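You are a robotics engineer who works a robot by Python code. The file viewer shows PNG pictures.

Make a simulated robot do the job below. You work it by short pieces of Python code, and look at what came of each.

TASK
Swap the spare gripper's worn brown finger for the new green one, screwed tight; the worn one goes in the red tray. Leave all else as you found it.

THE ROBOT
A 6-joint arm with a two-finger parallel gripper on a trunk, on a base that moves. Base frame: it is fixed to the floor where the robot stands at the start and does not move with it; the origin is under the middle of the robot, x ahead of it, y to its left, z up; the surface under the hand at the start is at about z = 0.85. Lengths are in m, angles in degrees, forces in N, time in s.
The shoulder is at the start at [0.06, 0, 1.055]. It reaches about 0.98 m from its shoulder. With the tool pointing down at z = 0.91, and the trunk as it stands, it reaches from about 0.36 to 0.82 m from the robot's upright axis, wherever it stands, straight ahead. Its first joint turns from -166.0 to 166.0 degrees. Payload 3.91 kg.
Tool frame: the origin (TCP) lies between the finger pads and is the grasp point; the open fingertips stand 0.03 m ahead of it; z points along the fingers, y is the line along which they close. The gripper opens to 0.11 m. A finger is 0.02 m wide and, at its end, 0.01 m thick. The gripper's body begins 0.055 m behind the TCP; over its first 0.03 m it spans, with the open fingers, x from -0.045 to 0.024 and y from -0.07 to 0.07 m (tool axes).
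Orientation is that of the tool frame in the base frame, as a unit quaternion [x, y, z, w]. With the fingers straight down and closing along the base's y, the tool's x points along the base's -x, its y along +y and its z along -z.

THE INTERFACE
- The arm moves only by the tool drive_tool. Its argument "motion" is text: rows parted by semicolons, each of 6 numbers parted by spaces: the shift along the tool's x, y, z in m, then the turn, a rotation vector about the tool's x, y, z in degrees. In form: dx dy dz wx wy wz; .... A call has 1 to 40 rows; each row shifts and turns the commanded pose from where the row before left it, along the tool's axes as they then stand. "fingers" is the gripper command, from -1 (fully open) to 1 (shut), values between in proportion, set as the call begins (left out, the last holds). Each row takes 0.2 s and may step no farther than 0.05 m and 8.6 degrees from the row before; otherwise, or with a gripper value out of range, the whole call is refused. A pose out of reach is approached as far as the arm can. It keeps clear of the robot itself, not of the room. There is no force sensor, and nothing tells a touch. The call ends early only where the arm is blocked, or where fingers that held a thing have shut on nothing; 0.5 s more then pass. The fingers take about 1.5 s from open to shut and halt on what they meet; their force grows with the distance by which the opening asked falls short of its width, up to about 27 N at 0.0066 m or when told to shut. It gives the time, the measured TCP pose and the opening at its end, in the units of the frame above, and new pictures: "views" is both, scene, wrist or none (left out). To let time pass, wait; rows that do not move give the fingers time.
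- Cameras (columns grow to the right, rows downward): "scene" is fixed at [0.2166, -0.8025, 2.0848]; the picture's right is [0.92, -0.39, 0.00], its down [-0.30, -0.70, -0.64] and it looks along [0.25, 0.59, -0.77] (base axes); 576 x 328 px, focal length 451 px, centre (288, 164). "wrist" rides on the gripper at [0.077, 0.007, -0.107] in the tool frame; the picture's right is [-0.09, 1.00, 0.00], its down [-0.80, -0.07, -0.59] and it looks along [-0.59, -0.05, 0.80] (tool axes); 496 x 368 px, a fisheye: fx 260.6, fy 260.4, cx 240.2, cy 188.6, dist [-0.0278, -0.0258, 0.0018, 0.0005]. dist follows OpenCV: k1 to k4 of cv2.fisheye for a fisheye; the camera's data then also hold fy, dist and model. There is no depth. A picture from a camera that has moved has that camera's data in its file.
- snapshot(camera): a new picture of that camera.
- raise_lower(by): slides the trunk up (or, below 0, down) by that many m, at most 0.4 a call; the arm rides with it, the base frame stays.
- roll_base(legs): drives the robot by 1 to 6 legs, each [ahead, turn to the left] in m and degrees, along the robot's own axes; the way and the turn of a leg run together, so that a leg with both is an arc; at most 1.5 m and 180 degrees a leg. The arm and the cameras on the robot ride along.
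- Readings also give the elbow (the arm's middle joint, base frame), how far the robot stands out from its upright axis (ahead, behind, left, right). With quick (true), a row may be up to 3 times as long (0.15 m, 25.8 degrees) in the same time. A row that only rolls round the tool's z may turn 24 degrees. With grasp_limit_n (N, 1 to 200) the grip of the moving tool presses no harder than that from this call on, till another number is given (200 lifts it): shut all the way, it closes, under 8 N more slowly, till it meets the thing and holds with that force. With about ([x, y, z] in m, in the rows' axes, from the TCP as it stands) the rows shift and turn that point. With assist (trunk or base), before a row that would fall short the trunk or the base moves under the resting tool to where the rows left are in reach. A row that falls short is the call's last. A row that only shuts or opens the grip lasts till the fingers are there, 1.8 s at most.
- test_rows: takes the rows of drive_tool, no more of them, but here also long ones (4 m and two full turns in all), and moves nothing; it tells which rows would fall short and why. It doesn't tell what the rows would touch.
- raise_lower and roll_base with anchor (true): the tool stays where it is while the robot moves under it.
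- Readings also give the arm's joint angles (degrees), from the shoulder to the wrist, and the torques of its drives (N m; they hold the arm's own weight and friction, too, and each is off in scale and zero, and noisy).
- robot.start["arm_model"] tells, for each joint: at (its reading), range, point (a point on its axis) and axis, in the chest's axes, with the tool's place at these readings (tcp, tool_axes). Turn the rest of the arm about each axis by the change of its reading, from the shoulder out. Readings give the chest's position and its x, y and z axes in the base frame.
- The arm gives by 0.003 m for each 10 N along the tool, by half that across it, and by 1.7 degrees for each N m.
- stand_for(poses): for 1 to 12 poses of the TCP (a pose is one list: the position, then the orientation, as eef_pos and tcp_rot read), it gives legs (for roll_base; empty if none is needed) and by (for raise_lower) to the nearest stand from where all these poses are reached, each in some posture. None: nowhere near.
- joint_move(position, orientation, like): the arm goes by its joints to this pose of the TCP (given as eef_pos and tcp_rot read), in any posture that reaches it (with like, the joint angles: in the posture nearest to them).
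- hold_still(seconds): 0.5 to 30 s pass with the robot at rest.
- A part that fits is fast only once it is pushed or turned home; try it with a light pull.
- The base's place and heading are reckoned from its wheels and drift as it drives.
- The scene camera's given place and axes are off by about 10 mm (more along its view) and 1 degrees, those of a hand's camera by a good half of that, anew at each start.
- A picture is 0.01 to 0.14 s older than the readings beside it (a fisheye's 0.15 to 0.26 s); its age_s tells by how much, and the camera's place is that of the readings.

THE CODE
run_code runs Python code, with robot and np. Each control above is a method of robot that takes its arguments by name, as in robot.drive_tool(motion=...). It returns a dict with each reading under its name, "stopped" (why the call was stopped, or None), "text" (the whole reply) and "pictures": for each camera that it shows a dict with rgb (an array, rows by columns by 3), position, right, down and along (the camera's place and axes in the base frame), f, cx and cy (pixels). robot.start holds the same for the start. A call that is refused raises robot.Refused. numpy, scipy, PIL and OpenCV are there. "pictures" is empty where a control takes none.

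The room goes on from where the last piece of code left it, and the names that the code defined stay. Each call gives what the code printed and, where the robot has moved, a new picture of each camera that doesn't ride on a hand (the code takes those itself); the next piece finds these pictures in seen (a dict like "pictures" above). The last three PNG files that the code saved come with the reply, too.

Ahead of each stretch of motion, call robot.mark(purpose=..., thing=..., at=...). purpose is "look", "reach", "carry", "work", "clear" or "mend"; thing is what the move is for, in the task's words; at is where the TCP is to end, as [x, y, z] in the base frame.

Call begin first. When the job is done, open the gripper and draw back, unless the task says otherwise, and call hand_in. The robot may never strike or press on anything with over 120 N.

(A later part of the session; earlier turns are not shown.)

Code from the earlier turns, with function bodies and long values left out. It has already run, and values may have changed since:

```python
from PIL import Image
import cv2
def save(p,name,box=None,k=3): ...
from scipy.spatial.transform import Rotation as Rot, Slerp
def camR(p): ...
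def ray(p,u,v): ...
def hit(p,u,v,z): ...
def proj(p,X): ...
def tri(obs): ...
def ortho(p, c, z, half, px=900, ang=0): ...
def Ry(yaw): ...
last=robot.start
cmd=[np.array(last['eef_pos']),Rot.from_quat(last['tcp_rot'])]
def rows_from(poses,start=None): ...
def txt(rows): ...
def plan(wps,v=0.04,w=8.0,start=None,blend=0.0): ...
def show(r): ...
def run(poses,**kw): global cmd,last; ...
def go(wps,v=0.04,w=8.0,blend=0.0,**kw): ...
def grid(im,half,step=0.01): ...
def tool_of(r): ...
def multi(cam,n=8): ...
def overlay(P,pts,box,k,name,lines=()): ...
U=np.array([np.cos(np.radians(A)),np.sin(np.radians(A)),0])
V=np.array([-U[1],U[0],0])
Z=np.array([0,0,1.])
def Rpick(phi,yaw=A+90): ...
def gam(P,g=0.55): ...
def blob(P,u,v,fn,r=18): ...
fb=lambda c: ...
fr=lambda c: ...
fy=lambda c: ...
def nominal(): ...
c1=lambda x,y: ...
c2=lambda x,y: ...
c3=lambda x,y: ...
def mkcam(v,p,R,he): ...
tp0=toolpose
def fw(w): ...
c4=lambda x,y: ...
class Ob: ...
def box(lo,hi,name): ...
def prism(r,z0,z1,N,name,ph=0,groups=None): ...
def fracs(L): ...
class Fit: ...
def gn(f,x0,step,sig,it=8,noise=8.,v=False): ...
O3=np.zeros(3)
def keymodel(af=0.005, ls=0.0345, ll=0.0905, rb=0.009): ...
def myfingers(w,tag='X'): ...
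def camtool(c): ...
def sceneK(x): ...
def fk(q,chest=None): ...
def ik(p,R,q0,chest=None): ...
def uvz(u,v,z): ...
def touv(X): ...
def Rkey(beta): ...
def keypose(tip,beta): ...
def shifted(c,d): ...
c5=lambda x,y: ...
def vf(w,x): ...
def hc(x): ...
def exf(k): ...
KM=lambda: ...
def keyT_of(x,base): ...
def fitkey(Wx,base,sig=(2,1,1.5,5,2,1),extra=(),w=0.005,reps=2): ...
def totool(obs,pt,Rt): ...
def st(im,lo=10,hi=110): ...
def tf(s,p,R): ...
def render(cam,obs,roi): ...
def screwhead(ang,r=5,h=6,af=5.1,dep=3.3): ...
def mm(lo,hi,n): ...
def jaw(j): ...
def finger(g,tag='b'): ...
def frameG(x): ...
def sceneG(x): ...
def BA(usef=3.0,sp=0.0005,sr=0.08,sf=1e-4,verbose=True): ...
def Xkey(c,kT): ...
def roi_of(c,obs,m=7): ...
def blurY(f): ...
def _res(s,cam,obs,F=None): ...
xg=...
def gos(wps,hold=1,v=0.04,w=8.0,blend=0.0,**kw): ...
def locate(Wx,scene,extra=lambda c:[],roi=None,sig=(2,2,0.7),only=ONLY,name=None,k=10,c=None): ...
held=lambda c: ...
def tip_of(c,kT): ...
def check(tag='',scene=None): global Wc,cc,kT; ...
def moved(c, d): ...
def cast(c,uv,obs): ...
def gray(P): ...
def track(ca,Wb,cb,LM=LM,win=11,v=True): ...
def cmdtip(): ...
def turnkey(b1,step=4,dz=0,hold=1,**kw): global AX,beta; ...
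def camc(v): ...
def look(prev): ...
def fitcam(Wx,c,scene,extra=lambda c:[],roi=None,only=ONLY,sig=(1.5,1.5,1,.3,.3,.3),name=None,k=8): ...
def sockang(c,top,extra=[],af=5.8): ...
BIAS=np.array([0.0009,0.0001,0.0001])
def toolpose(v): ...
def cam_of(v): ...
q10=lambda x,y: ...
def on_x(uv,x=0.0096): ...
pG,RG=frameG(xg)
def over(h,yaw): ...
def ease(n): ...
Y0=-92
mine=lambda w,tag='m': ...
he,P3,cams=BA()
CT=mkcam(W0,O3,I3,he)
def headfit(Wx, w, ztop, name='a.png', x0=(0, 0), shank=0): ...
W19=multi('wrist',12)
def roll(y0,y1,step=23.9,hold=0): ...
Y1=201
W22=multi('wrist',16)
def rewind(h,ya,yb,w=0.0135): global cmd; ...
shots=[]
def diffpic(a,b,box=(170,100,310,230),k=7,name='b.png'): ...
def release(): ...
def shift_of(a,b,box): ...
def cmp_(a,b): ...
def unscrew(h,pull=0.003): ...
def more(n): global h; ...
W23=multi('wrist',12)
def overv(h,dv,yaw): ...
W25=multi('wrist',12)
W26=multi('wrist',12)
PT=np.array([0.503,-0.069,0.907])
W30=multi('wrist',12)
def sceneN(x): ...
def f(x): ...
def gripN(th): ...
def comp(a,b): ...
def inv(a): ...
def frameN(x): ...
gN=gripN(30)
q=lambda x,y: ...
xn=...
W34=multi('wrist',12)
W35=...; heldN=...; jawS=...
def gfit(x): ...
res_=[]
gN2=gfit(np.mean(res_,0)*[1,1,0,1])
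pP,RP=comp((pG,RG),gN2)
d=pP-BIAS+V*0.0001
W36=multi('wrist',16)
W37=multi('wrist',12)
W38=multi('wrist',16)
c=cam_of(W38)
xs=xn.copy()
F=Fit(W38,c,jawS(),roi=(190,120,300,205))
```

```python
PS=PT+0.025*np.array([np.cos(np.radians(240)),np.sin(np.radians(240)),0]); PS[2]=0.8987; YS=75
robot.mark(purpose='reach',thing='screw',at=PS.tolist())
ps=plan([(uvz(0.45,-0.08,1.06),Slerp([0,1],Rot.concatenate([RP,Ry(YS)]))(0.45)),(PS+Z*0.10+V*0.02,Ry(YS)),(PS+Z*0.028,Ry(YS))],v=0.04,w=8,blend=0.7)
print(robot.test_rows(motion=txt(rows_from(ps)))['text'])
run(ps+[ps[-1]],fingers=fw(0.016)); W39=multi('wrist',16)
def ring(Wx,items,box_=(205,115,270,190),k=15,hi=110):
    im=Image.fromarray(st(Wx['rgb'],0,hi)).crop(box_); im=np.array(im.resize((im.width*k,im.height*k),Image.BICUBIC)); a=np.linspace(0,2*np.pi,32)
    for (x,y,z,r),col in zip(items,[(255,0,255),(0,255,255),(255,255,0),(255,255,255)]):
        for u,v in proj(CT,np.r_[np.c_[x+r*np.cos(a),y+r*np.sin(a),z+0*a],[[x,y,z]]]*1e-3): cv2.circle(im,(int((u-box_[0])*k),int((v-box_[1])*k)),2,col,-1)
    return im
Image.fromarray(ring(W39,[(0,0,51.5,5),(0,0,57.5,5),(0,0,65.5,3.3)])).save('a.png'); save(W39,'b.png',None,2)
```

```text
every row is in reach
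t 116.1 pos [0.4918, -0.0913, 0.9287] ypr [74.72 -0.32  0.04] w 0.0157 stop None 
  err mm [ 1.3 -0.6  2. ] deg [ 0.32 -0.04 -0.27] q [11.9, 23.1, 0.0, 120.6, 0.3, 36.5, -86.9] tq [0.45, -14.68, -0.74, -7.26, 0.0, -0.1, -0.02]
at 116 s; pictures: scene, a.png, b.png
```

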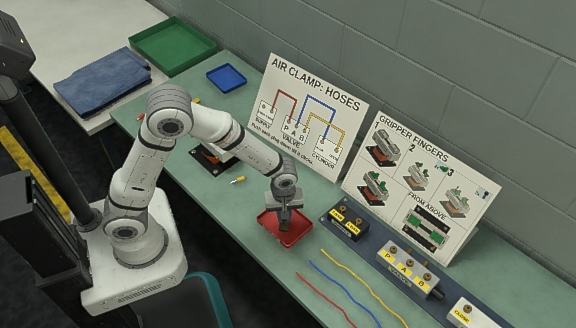

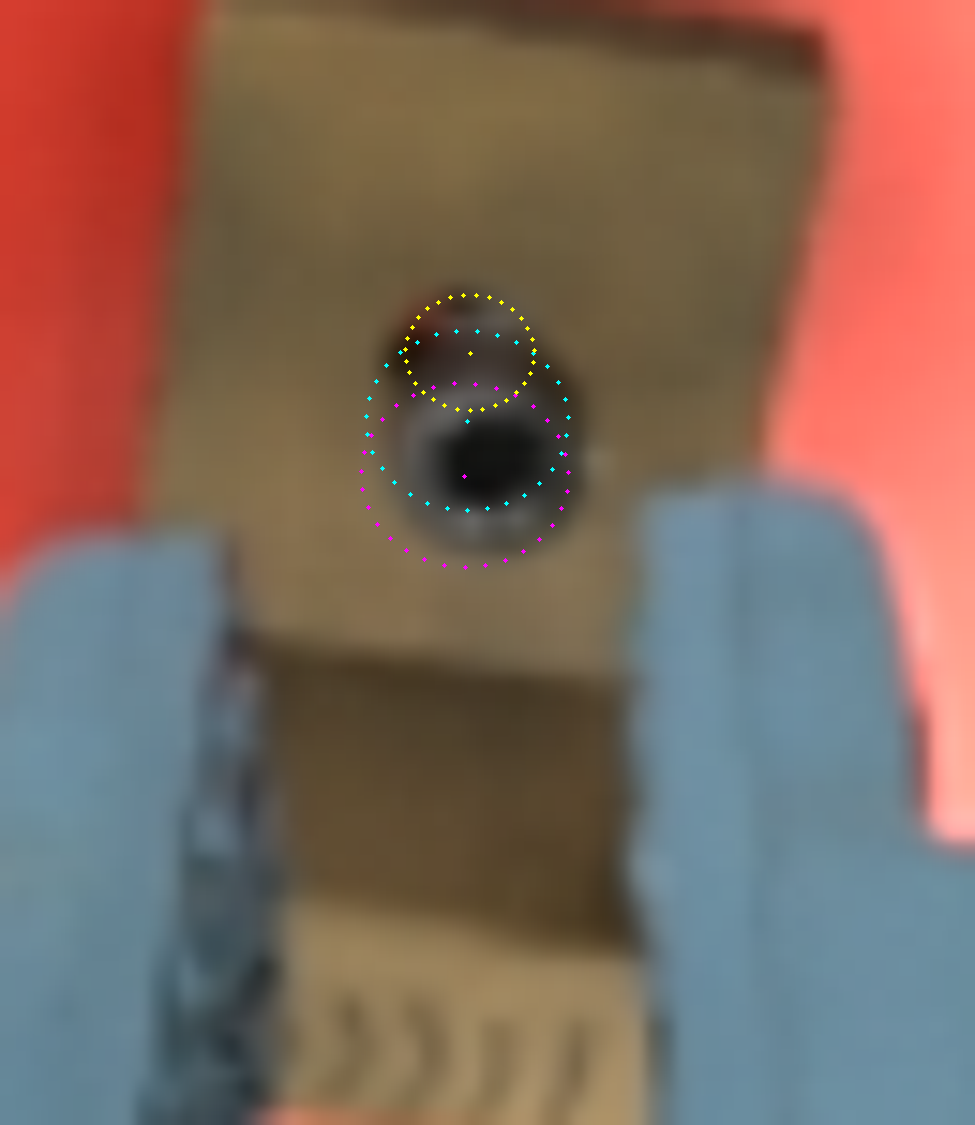

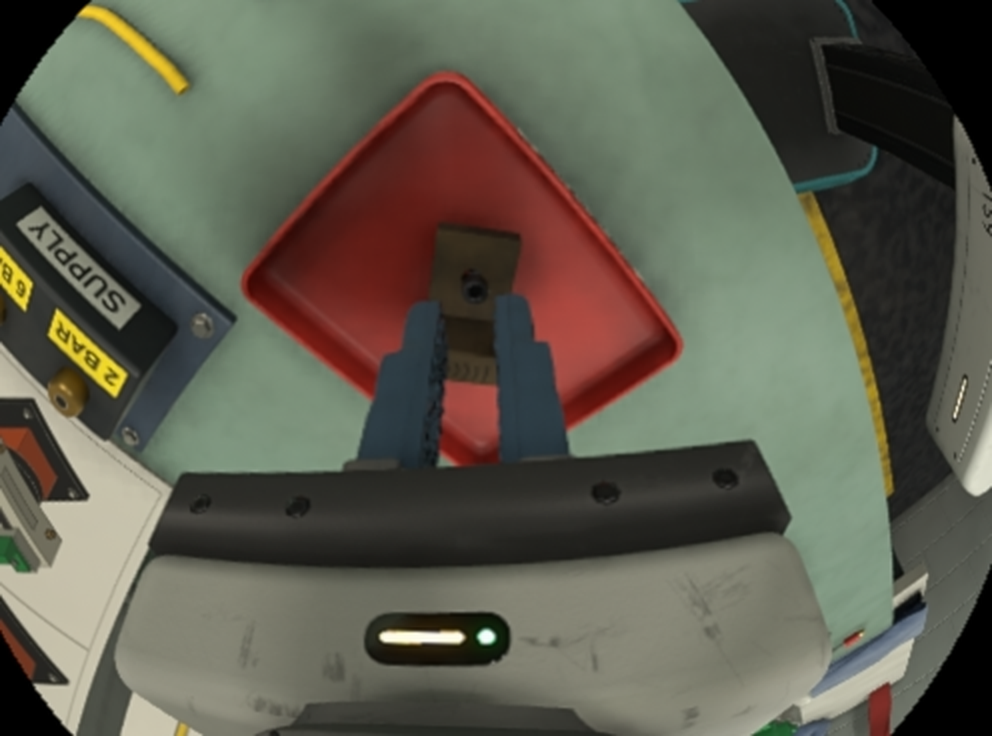

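```python
PS=PS+Ry(YS).apply([0.0004,0.0012,0])
gos([(PS,Ry(YS))],v=0.011); W40=multi('wrist',16)
Image.fromarray(ring(W40,[(0,0,23.5,5),(0,0,29.5,5),(0,0,37.5,3.3)],box_=(205,130,270,195))).save('a.png')
```

```text
t 117.2 pos [0.4901, -0.0893, 0.9] ypr [74.73 -0.41 -0.03] w 0.0157 stop None 
  err mm [0.9 1.4 1.3] deg [ 0.39 -0.13 -0.27] q [11.8, 26.1, 0.0, 121.6, 0.3, 32.4, -86.8] tq [0.43, -14.44, -0.72, -6.62, 0.12, -0.15, 0.01]
at 117 s; pictures: scene, a.png
```

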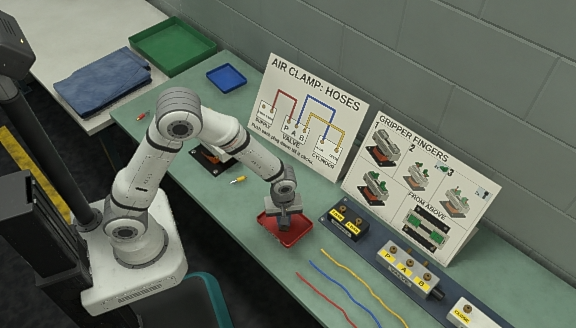

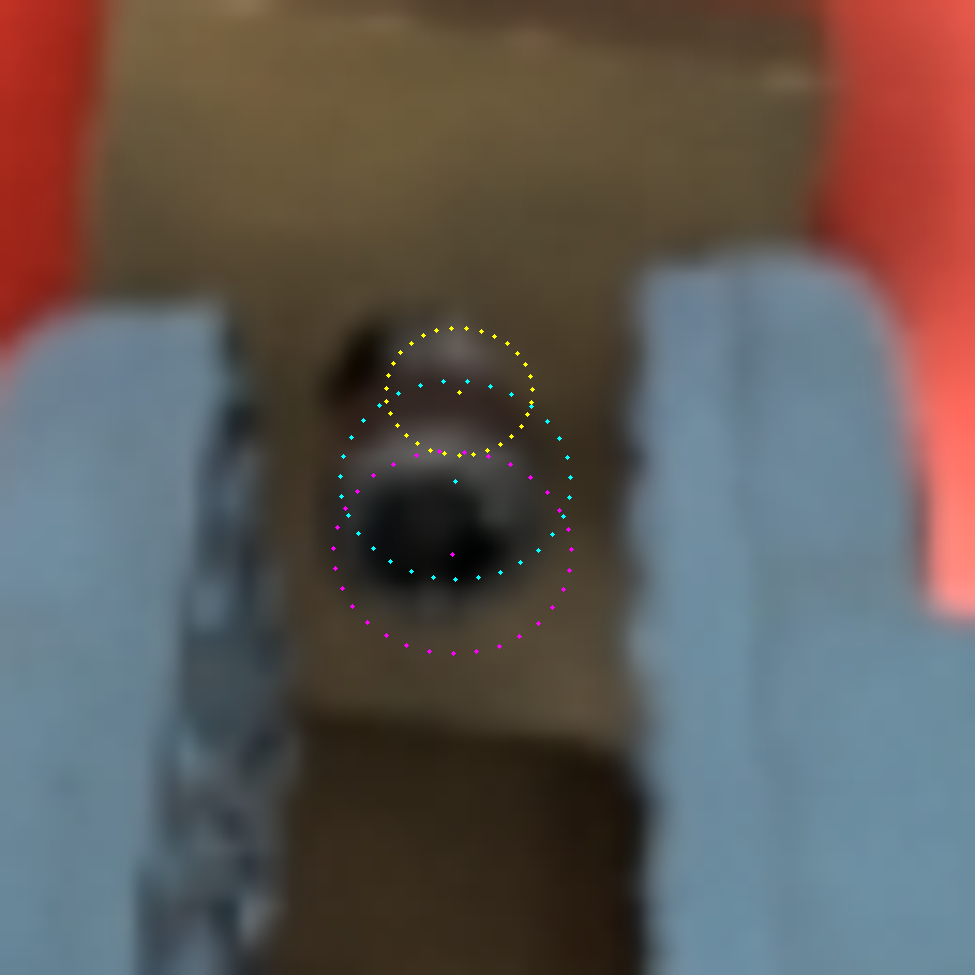

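```python
print(toolpose(W40)[0],tp0(W40)[0],tp0(W30)[0],tp0(W25)[0])
PS=PS+Ry(YS).apply([0.0004,-0.0007,0.0007])
run([(PS,Ry(YS))]); run([(PS,Ry(YS))],fingers=1); W41=multi('wrist',12)
robot.mark(purpose='carry',thing='screw',at=over(0.006,Y1)[0].tolist())
run([(PS+Z*z,Ry(YS)) for z in(0.003,0.008,0.016,0.028,0.04)]); W42=multi('wrist',16)
b_=(212,135,262,190)
Image.fromarray(np.hstack([ring(w_,[(0,0,24,5),(0,0,30,5),(0,0,46,3)],box_=b_,k=16) for w_ in(W41,W42)])).save('a.png'); save(W42,'b.png',None,2)
```

```text
[ 0.4904 -0.0899  0.8993] [ 0.4911 -0.0892  0.8995] [ 0.5048 -0.0679  0.9056] [0.3974 0.257  1.0299]
t 117.8 pos [0.4904, -0.0918, 0.8989] ypr [74.72 -0.32  0.04] w 0.0157 stop None 
  err mm [ 0.6 -0.5  0.9] deg [ 0.32 -0.04 -0.27] q [12.0, 26.4, 0.0, 121.5, 0.3, 32.3, -86.9] tq [0.33, -14.95, -0.66, -7.19, 0.07, -0.05, -0.04]
t 118.3 pos [0.4911, -0.0916, 0.8985] ypr [75.21 -0.23  0.11] w 0.0087 stop None 
  err mm [ 1.3 -0.3  0.5] deg [0.25 0.05 0.21] q [12.0, 26.3, 0.0, 121.4, 0.3, 32.4, -87.4] tq [0.4, -15.07, -0.81, -7.19, 0.06, -0.07, -0.04]
t 119.7 pos [0.4884, -0.0918, 0.9395] ypr [75.21 -0.23  0.11] w 0.0087 stop None 
  err mm [-1.4 -0.5  1.5] deg [0.25 0.05 0.21] q [12.1, 21.7, 0.0, 120.4, 0.3, 38.1, -87.4] tq [0.5, -14.1, -0.68, -8.26, 0.17, 0.03, -0.03]
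at 120 s; pictures: scene, a.png, b.png
```

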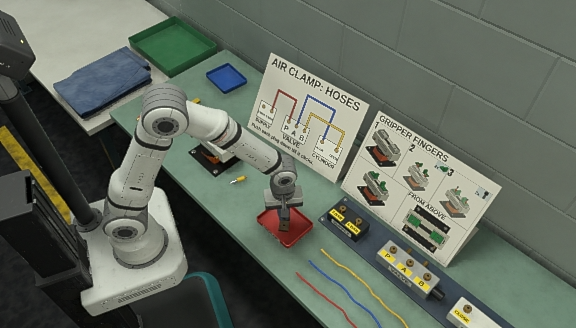

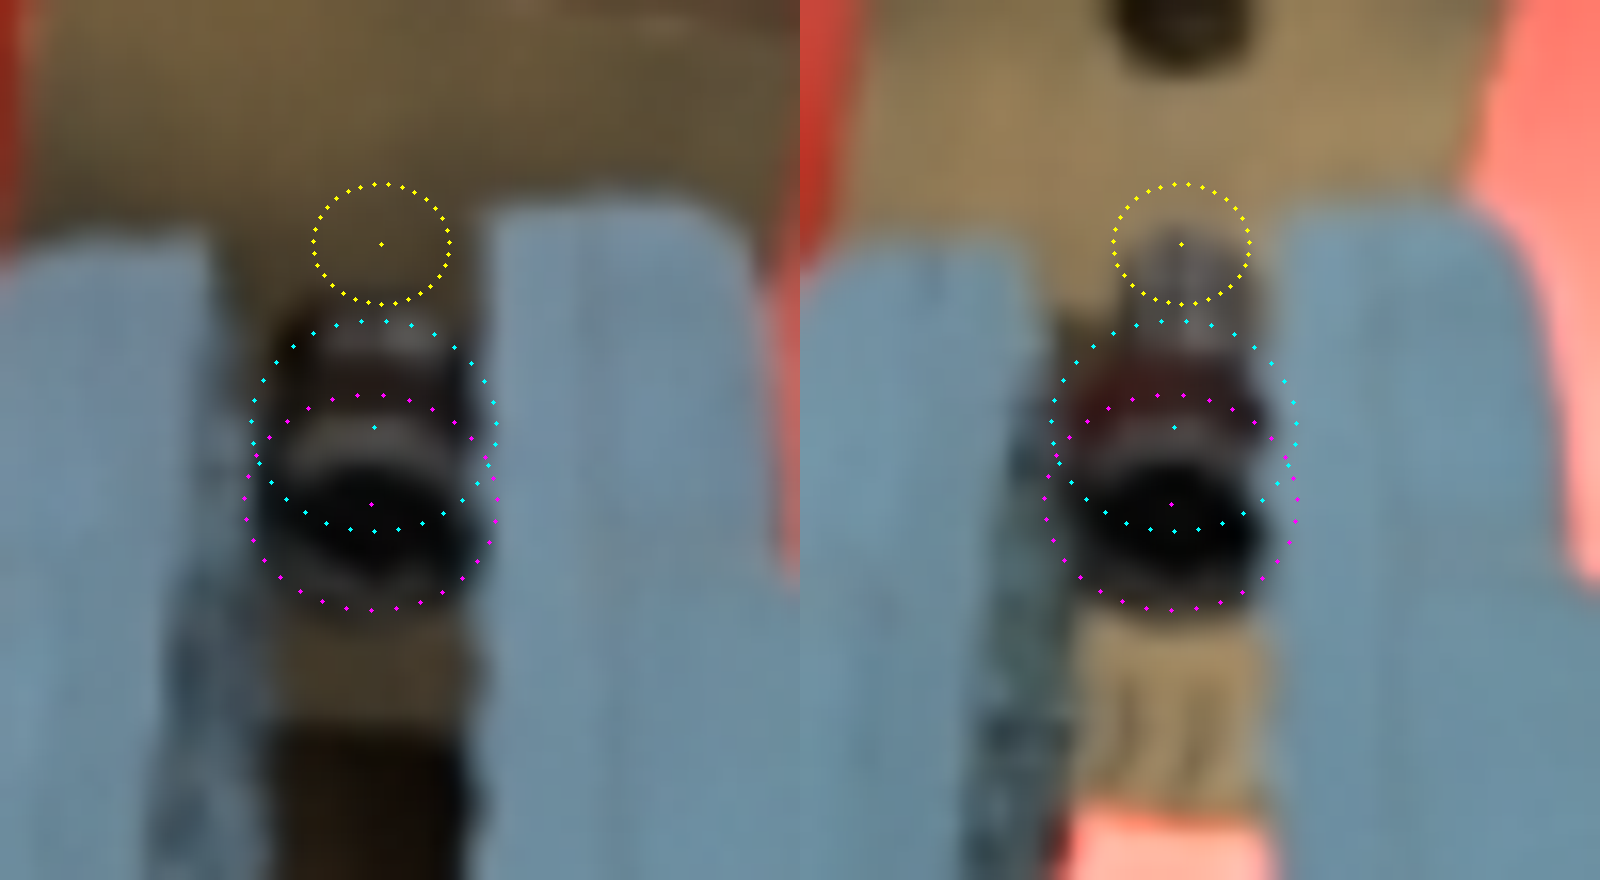

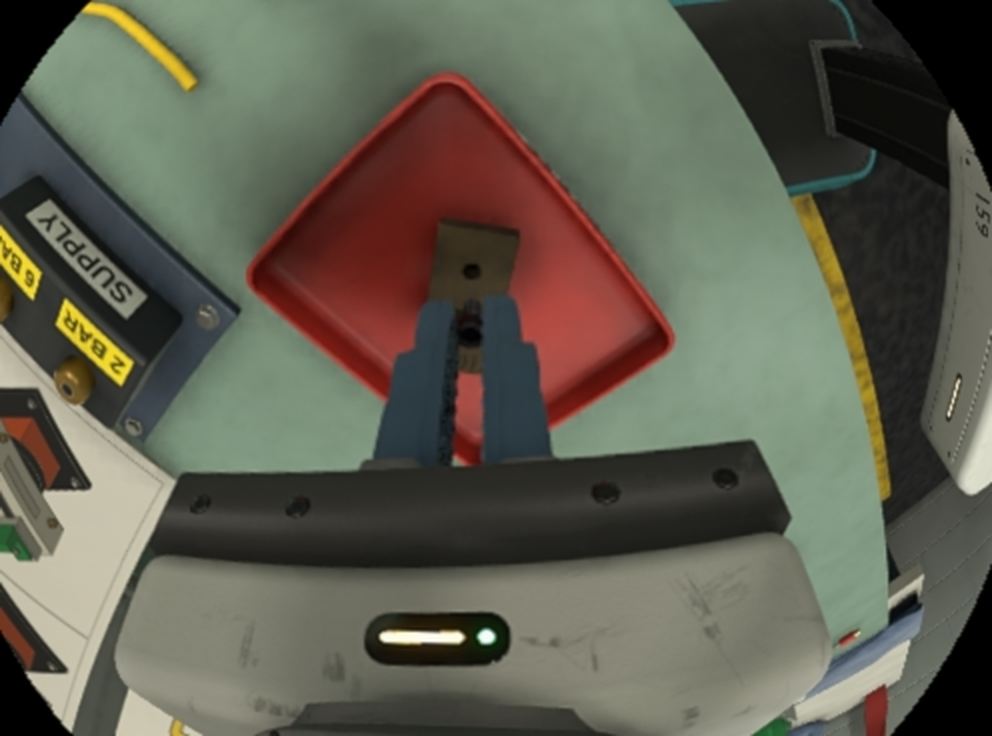

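```python
SO=np.array([-0.0007,0.0001,0])
def overs(h,yaw,dd=O3): p,R=over(h,yaw); return p-R.apply(SO)+dd,R
dd=V*0.0002
ps=plan([(PS+Z*0.12+V*0.05,Ry(100)),(uvz(0.455,-0.06,1.075),Ry(155)),overs(0.05,197,dd),overs(0.028,Y1,dd)],v=0.04,w=8.4,blend=0.9)
ps+=[overs(0.021,Y1,dd),overs(0.018,Y1,dd),overs(0.018,Y1,dd)]
print(robot.test_rows(motion=txt(rows_from(ps)))['text'])
run(ps); W43=multi('wrist',24)
Image.fromarray(np.hstack([ring(W43,it,box_=b_,k=16,hi=150) for it in([(-.7,0,24,5),(-.7,0,45,2.5),(-.7,0,48,3.4)],[])])).save('a.png'); save(gam(W43),'b.png',(170,100,310,230),6)
```

```text
every row is in reach
t 123.8 pos [0.4069, 0.2341, 1.0343] ypr [-159.27   -0.25    0.07] w 0.0087 stop None 
  err mm [ 2.1  1.8 -0.1] deg [-0.15  0.2  -0.27] q [-34.1, 9.9, 0.0, 118.9, 0.0, 51.5, -166.6] tq [1.02, -11.48, -0.85, -8.96, 0.13, -0.06, -0.08]
at 124 s; pictures: scene, a.png, b.png
```

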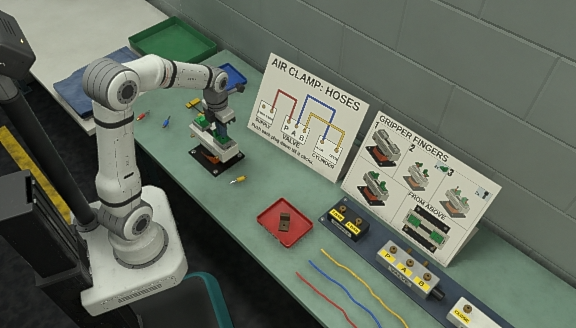

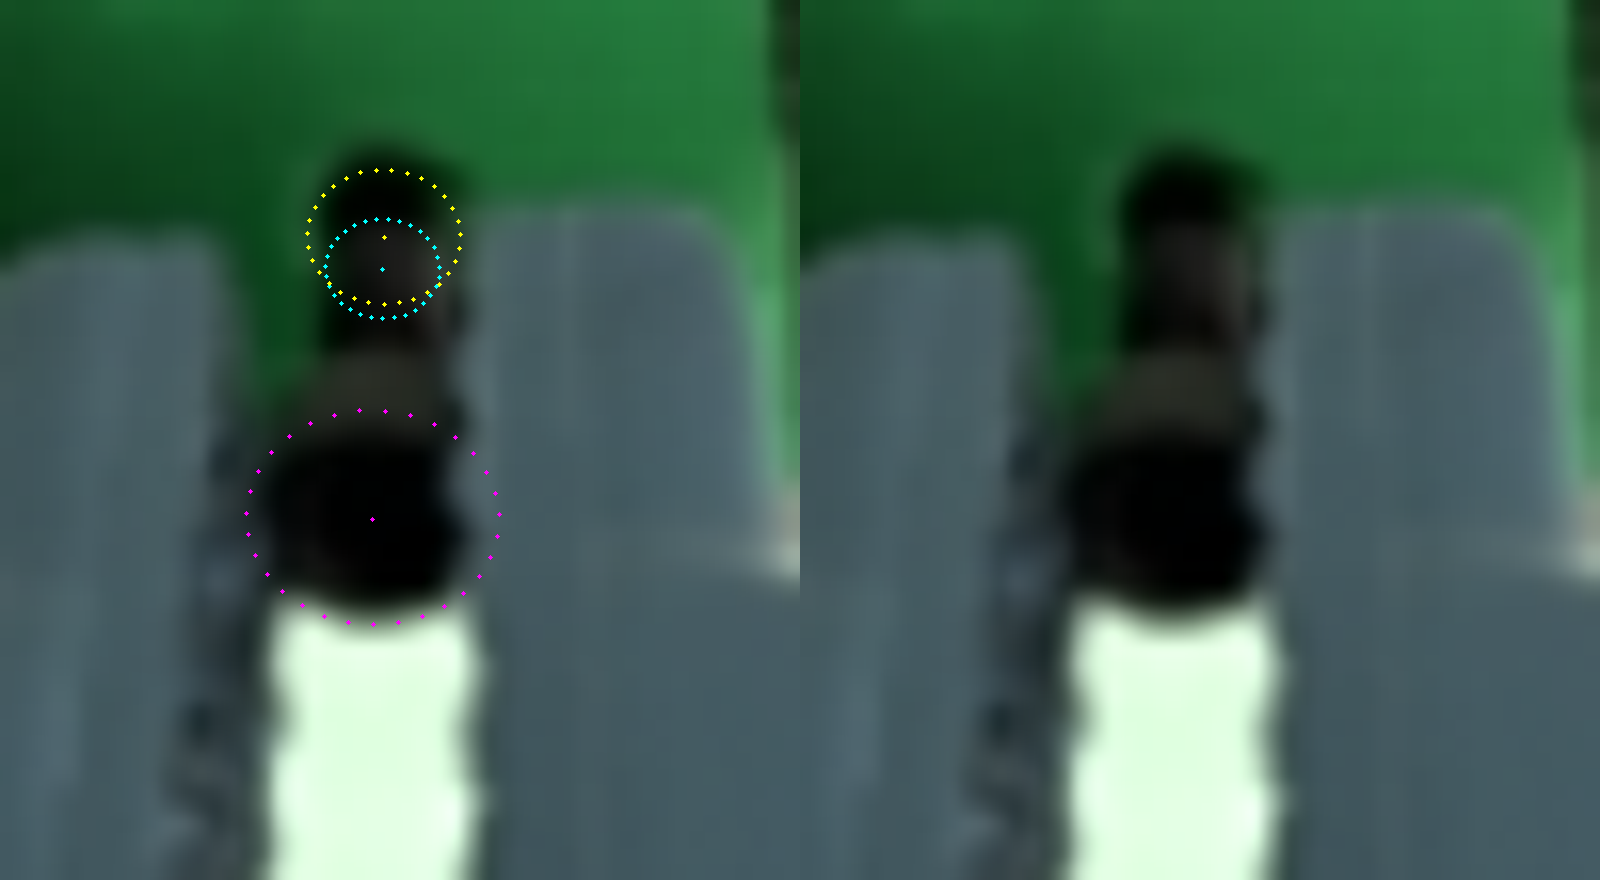

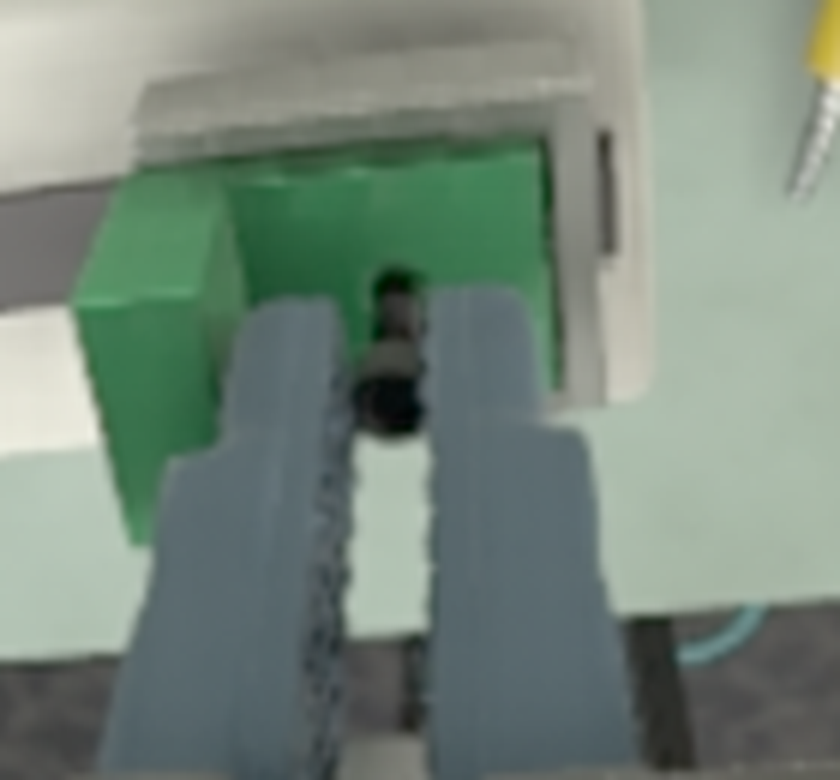

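```python
LM2=[pG+RG.apply(np.array(a)*1e-3) for a in ([-7,-27,-24],[8,-27,-24],[20,30,-4],[20,-22,-4],[9,45,-24],[-9,50,-24],[9,88,-24],[-9,88,-24],[0,125,6],[16,93,26],[-16,93,26],[16,106,26],[-35,60,-24])]+[P3['yel'],P3['blue'],P3['r1a'],P3['r1c'],P3['red']]
for Wr in (W22,W23,W26):
    c=track(cam_of(Wr),W43,cam_of(W43),LM2,win=13); pt,Rt=camtool(c); print('axis at foot top in tool frame',Rt.inv().apply(pG-pt)*1e3,' ref:',toolpose(Wr)[1].inv().apply(pG-toolpose(Wr)[0])*1e3)
print(tp0(W43)[0],toolpose(W43)[0])
```

```text
track [-0.57  0.7   1.17  0.1   0.18 -0.36] [0.8 0.2 1.4 0.2 4.  0.9 0.1 0.3 1.3 0.3 0.4 0.6 0.2 1.1 0.2 0.1 0.4 0.3]
axis at foot top in tool frame [-0.8203  0.8534 49.2336]  ref: [ 0.089  -0.7586 31.3734]
track [-0.28  0.45  1.85 -0.04  0.16 -0.01] [ 0.6  0.1  1.2  0.3  3.4  0.2  0.1  0.4  0.8  0.2  0.2  0.8  1.2 81.5
  0.3  0.1  0.1  0.2]
axis at foot top in tool frame [-0.9998  0.4908 49.9147]  ref: [ 0.0982 -0.6968 35.7932]
track [-0.97  0.79  3.06 -0.04  0.15 -0.07] [27.  25.1  9.9  8.6 27.3  3.5  0.6  0.9  1.   0.2  0.2  1.3 26.8  0.1
  0.1  0.1  0.2  0.1]
axis at foot top in tool frame [-0.4657  1.0635 51.1247]  ref: [-0.3241 24.4274 54.9579]
[0.4074 0.2341 1.0346] [0.4064 0.2333 1.0345]
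at 124 s; pictures: none, as the robot has not moved
```

```python
d1=dd+U*0.0002; d2=-V*0.0003
run([overs(0.015,Y1,d1),overs(0.012,Y1,d1),overs(0.0095,Y1,(d1+d2)/2),overs(0.0075,Y1,d2),overs(0.0075,Y1,d2)])
W44=multi('wrist',12)
if last['joint torques'][1]<-10.2:
    run([overs(0.0055,Y1,d2),overs(0.004,Y1,d2),overs(0.004,Y1,d2)])
W45=multi('wrist',12)
Image.fromarray(np.hstack([ring(w_,[(-.7,0,24,5)],box_=b_,k=16,hi=150) for w_ in(W44,W45)])).save('a.png'); diffpic(W23,W45); cmp_(W23,W45)
```

```text
t 124.9 pos [0.4057, 0.2325, 1.0249] ypr [-159.38   -0.25    0.07] w 0.0087 stop None 
  err mm [0.7 0.7 1. ] deg [-0.15  0.2  -0.38] q [-34.0, 10.8, 0.0, 119.7, 0.0, 49.9, -166.7] tq [0.84, -11.43, -0.69, -8.74, 0.06, -0.12, -0.03]
t 125.6 pos [0.4063, 0.2312, 1.0221] ypr [-159.38   -0.25    0.07] w 0.0087 stop None 
  err mm [ 1.3 -0.6  1.7] deg [-0.15  0.2  -0.38] q [-34.0, 11.0, 0.0, 119.8, 0.0, 49.4, -166.6] tq [0.6, -9.82, -0.69, -8.09, 0.06, 0.03, -0.05]
head (-0.8, 0.7, 0.81) slot (0.6, 0.3, 0.94) jaw (0.7, 1.1, 0.98) far edge (0.7, -5.6, 0.79)
at 126 s; pictures: scene, a.png, b.png
```

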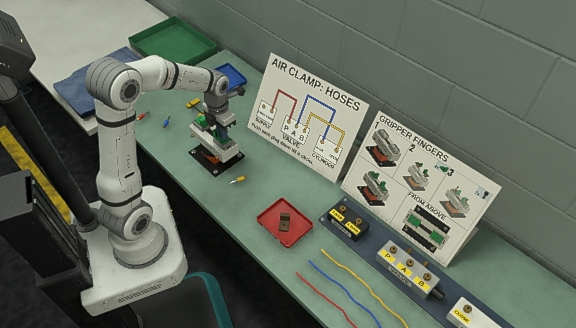

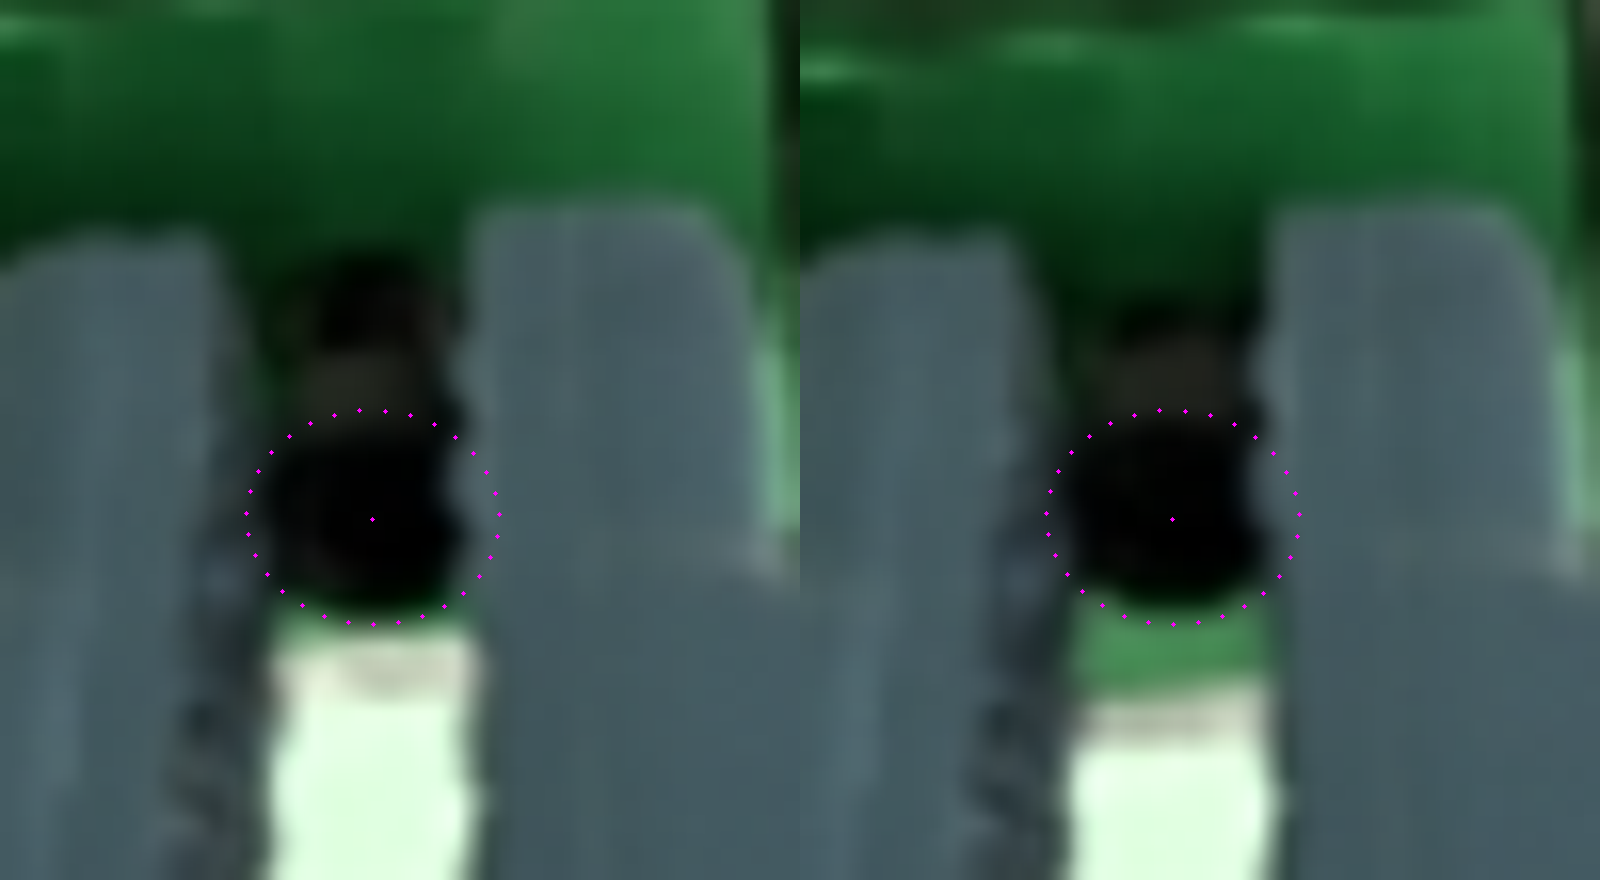

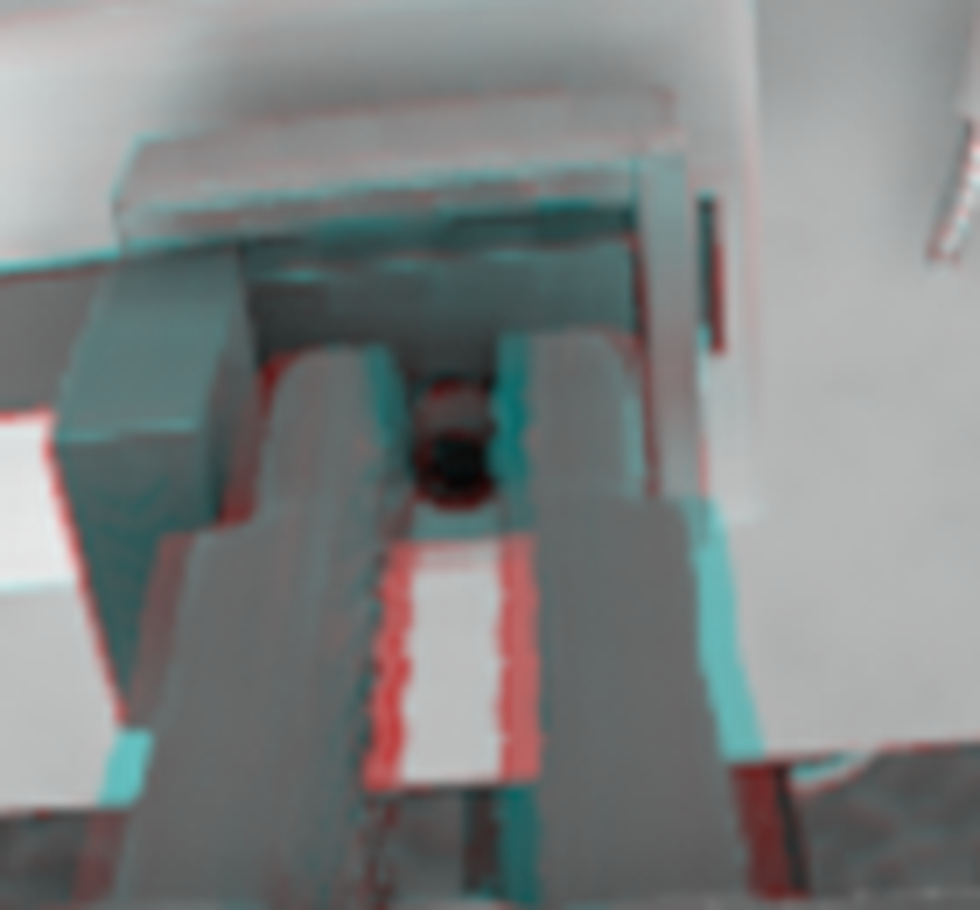

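```python
robot.mark(purpose='work',thing='screw of the new green finger',at=over(0.001,Y0)[0].tolist())
n=35; run([overs(0.0038-0.0008*i/n,Y1+(Y0-Y1)*i/n,d2*(1-i/n)) for i in range(1,n+1)]); W46=multi('wrist',12)
run([overs(0.0072,Y0)]*2); W47=multi('wrist',12)
print(shift_of(W46,W47,(190,110,260,150)),shift_of(W46,W47,(229,155,241,174)))
diffpic(W46,W47); Image.fromarray(np.hstack([ring(w_,[(-.7,0,24,5)],box_=b_,k=16,hi=150) for w_ in(shots[-1][1],W46)])).save('a.png')
```

```text
t 133.0 pos [0.4058, 0.2332, 1.0213] ypr [-91.94   0.08  -0.08] w 0.0087 stop None 
  err mm [1.6 0.7 1.9] deg [0.08 0.08 0.06] q [-34.0, 10.9, 0.0, 120.1, 0.0, 49.0, 126.0] tq [0.45, -10.95, -0.7, -8.93, 0.17, 0.11, -0.07]
t 133.5 pos [0.4059, 0.2333, 1.0214] ypr [-91.86   0.08  -0.08] w 0.0087 stop None 
  err mm [ 1.7  0.8 -2.2] deg [0.08 0.08 0.14] q [-34.0, 10.8, 0.0, 120.1, 0.0, 49.1, 125.9] tq [0.59, -15.92, -0.53, -12.41, 0.05, 0.1, -0.08]
(-1.0, 0.4, 0.98) (0.0, 0.1, 0.99)
at 134 s; pictures: scene, b.png, a.png
```

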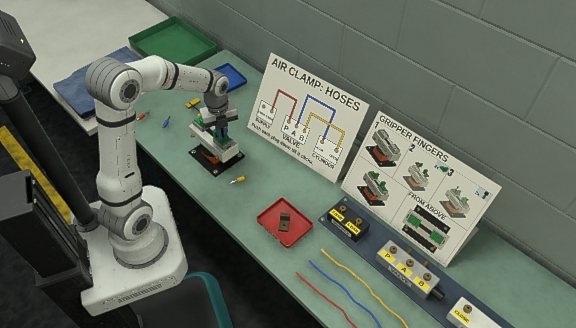

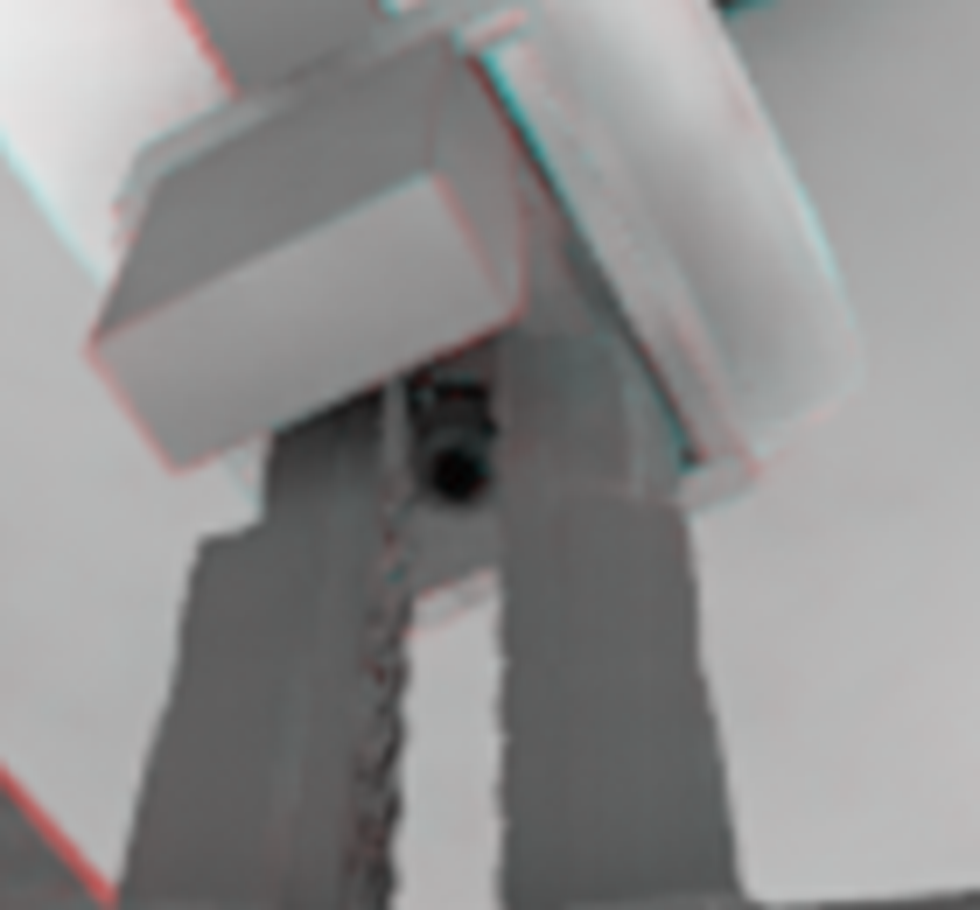

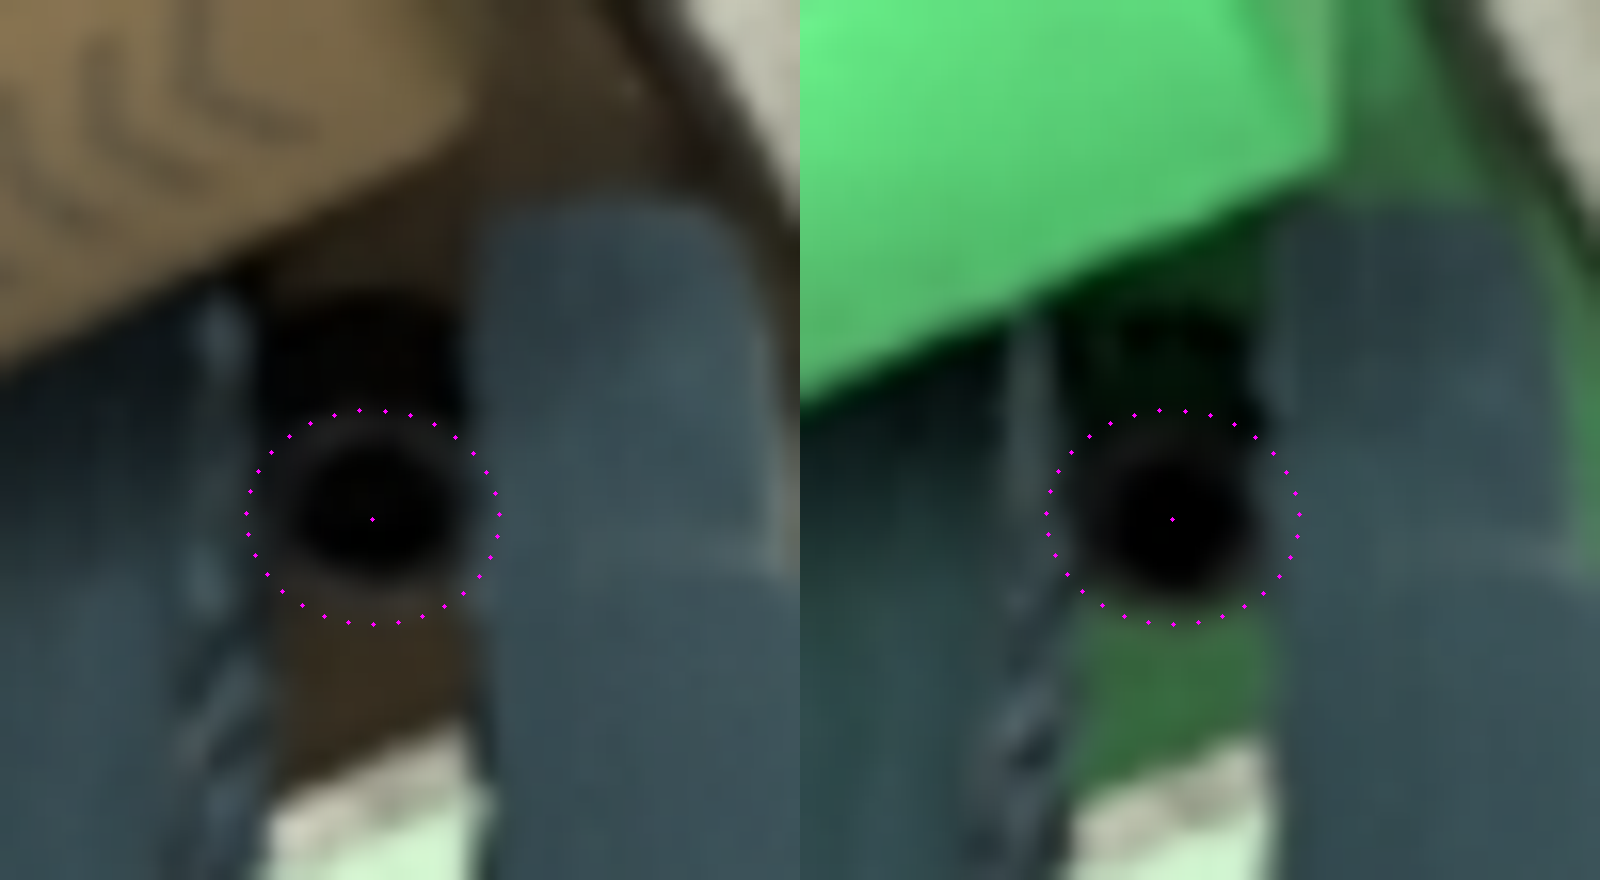

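```python
ins=[]
def screwin(h,first=False):
    run([tuple(cmd)],fingers=fw(0.0138))
    up=over(0.031,Y0); n=13
    run([over(0.017,Y0),up]+[(up[0],Ry(Y0+(Y1-Y0)*i/n)) for i in range(1,n+1)]+[over(0.0285,Y1),over(0.017,Y1),over(h+0.004,Y1),over(h,Y1)])
    a=multi('wrist',8)
    if last['stopped'] or np.linalg.norm(np.array(last['eef_pos'])-cmd[0]-BIAS)>0.003: print('unexpected'); return None
    run([over(h,Y1)],fingers=1)
    if not 0.007<last['gripper_width']<0.0105: print('no grip'); return None
    b=multi('wrist',8); run(roll(Y1,Y0)); ins.append((a,b,multi('wrist',12))); return last['joint torques'][6]
run([overs(0.0045,Y0)])
for h in(0.0037,0.003,0.0022):
    t=screwin(h)
    if t is None or t>0.1: break
Image.fromarray(np.hstack([ring(w_,[(0,0,25,5)],box_=b_,k=9,hi=150) for w_ in [W46]+[s[2] for s in ins]])).save('a.png'); diffpic(W19,ins[-1][2])
```

```text
t 134.0 pos [0.4059, 0.2333, 1.0213] ypr [-91.78   0.08  -0.08] w 0.0087 stop None 
  err mm [1.7 0.8 0.4] deg [0.08 0.08 0.22] q [-34.0, 10.9, 0.0, 120.1, 0.1, 49.0, 125.8] tq [0.36, -12.84, -1.07, -10.7, 0.11, -0.11, -0.05]
t 134.5 pos [0.4058, 0.2334, 1.0227] ypr [-91.78   0.08  -0.08] w 0.0132 stop None 
  err mm [1.6 0.9 1.8] deg [0.08 0.08 0.22] q [-34.0, 10.9, 0.0, 120.0, 0.1, 49.2, 125.8] tq [0.64, -11.91, -1.01, -8.79, 0.01, -0.04, 0.04]
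t 138.6 pos [0.406, 0.2322, 1.0218] ypr [-159.27   -0.13    0.09] w 0.0132 stop None 
  err mm [1.7 0.4 1.7] deg [-0.13  0.09 -0.27] q [-34.0, 10.9, 0.0, 120.2, -0.1, 49.0, -166.7] tq [0.45, -11.77, -0.89, -8.78, 0.11, -0.15, 0.03]
t 139.4 pos [0.406, 0.2324, 1.0216] ypr [-159.27   -0.02    0.11] w 0.0084 stop None 
  err mm [1.7 0.6 1.5] deg [-0.11 -0.02 -0.27] q [-34.0, 10.9, 0.0, 120.1, -0.1, 49.0, -166.8] tq [0.96, -11.46, -0.52, -9.21, -0.02, -0.03, -0.05]
t 142.9 pos [0.4049, 0.2327, 1.0213] ypr [-92.11  -0.08  -0.08] w 0.0084 stop None 
  err mm [0.6 0.9 1.2] deg [-0.08  0.08 -0.11] q [-34.0, 10.9, 0.0, 120.3, 0.1, 48.8, 126.0] tq [0.73, -13.97, -0.58, -10.94, 0.18, -0.12, -0.13]
t 144.5 pos [0.4061, 0.232, 1.0219] ypr [-91.94   0.08  -0.08] w 0.0135 stop None 
  err mm [1.8 0.2 1.8] deg [0.08 0.08 0.06] q [-33.9, 10.7, 0.0, 120.2, 0.1, 49.0, 125.9] tq [-0.18, -11.09, -0.71, -9.09, 0.12, -0.08, 0.0]
t 148.6 pos [0.4056, 0.2327, 1.0225] ypr [-159.27   -0.27    0.18] w 0.0135 stop None 
  err mm [1.3 0.9 3.1] deg [-0.27  0.18 -0.27] q [-34.0, 11.0, 0.0, 120.1, -0.1, 49.2, -166.8] tq [0.48, -11.21, -0.84, -8.81, 0.06, -0.13, -0.03]
unexpected
at 149 s; pictures: scene, a.png, b.png
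```

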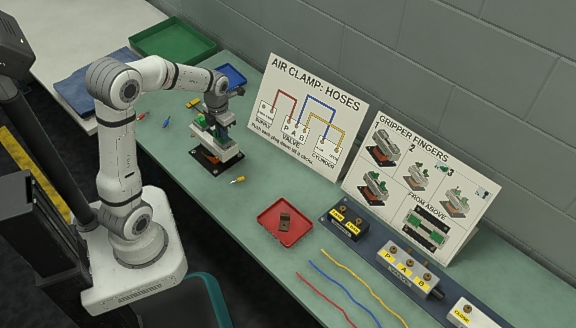

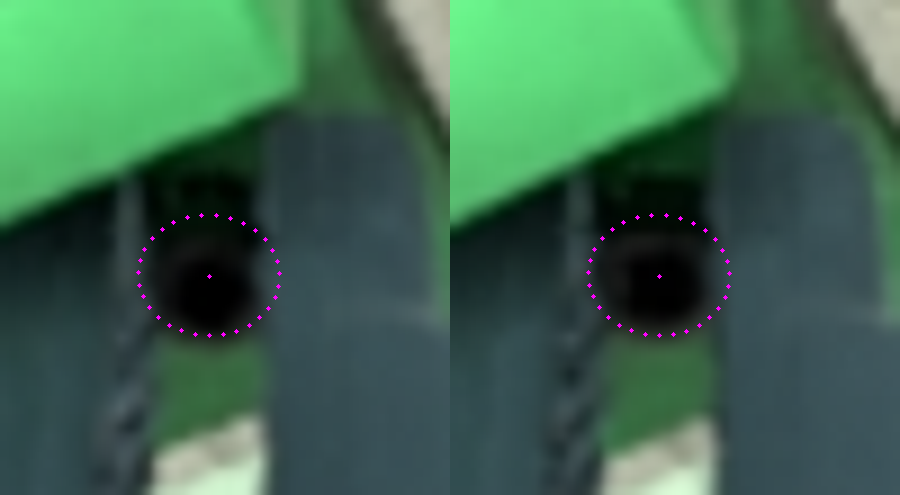

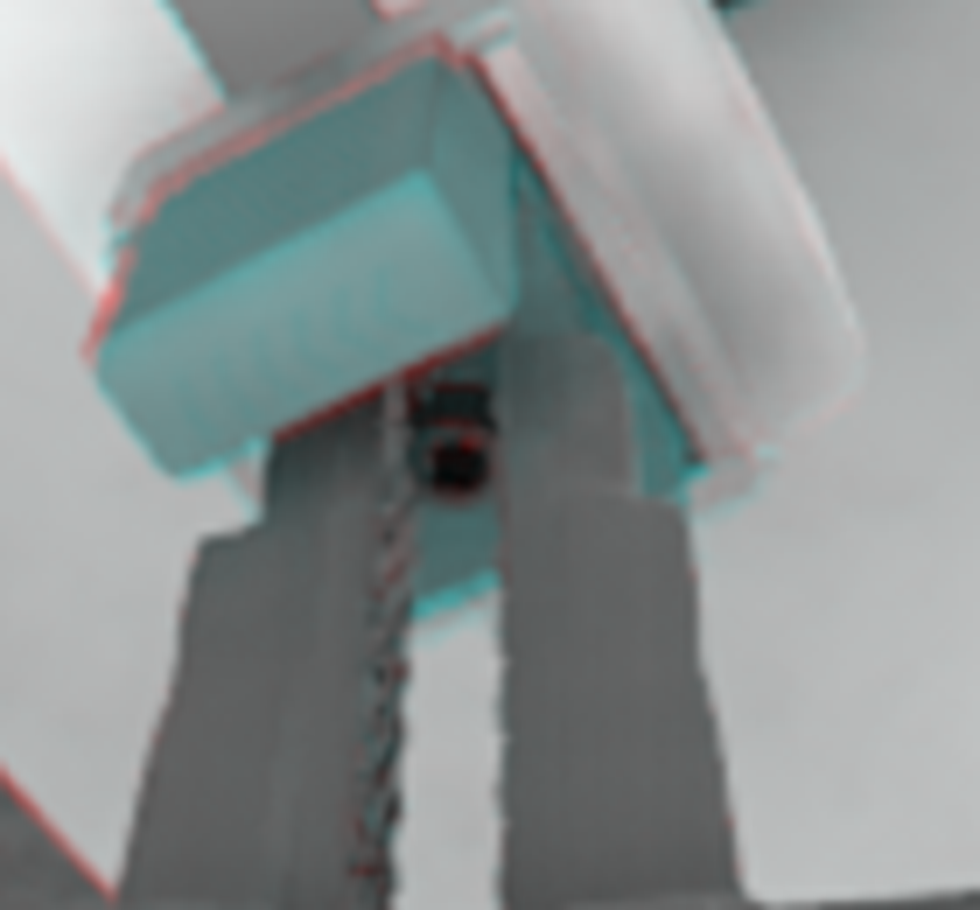

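```python
W48=multi('wrist',12); print(tp0(W48)[0]-cmd[0],tp0(ins[0][0])[0]-ins[0][0]['cmd'][0]); print(last['text'])
Image.fromarray(np.hstack([ring(w_,[(0,0,25,5)],box_=b_,k=10,hi=120) for w_ in [W23,ins[0][0],W48]])).save('a.png'); diffpic(ins[0][0],W48); cmp_(ins[0][0],W48); cmp_(W23,W48)
```

```text
[0.0016 0.0018 0.0028] [0.0015 0.002  0.0015]
clock: 148.6
eef_pos: [0.4056, 0.2327, 1.0225]
tcp_rot: [0.984, 0.18, -0.002, 0.002]
gripper_width: 0.0135
joint angles: [-34.0, 11.0, 0.0, 120.1, -0.1, 49.2, -166.8]
joint torques: [0.48, -11.21, -0.84, -8.81, 0.06, -0.13, -0.03]
elbow: [0.1533, 0.0619, 1.4393]
joints allow a turn about the tool's z of: [340.0, 0.0]
trunk travel left (down, up): [-0.48, 0.13]
robot x, y, heading: [-0.0018, -0.0003, -0.0]
stands out: [0.506, 0.26, 0.294, 0.263]
chest position: [-0.0003, -0.0006, 1.0561]
chest axes: [[1.0, 0.0, 0.0], [0.0, 1.0, 0.0], [0.0, 0.0, 1.0]]
head (0.7, -0.3, 0.98) slot (0.6, -0.3, 0.96) jaw (0.0, -0.1, 1.0) far edge (-0.1, 0.1, 0.99)
head (-0.1, -1.9, 0.85) slot (0.4, -0.4, 0.96) jaw (0.6, 0.0, 0.99) far edge (-1.3, -0.1, 0.99)
at 149 s; pictures: a.png, b.png
```

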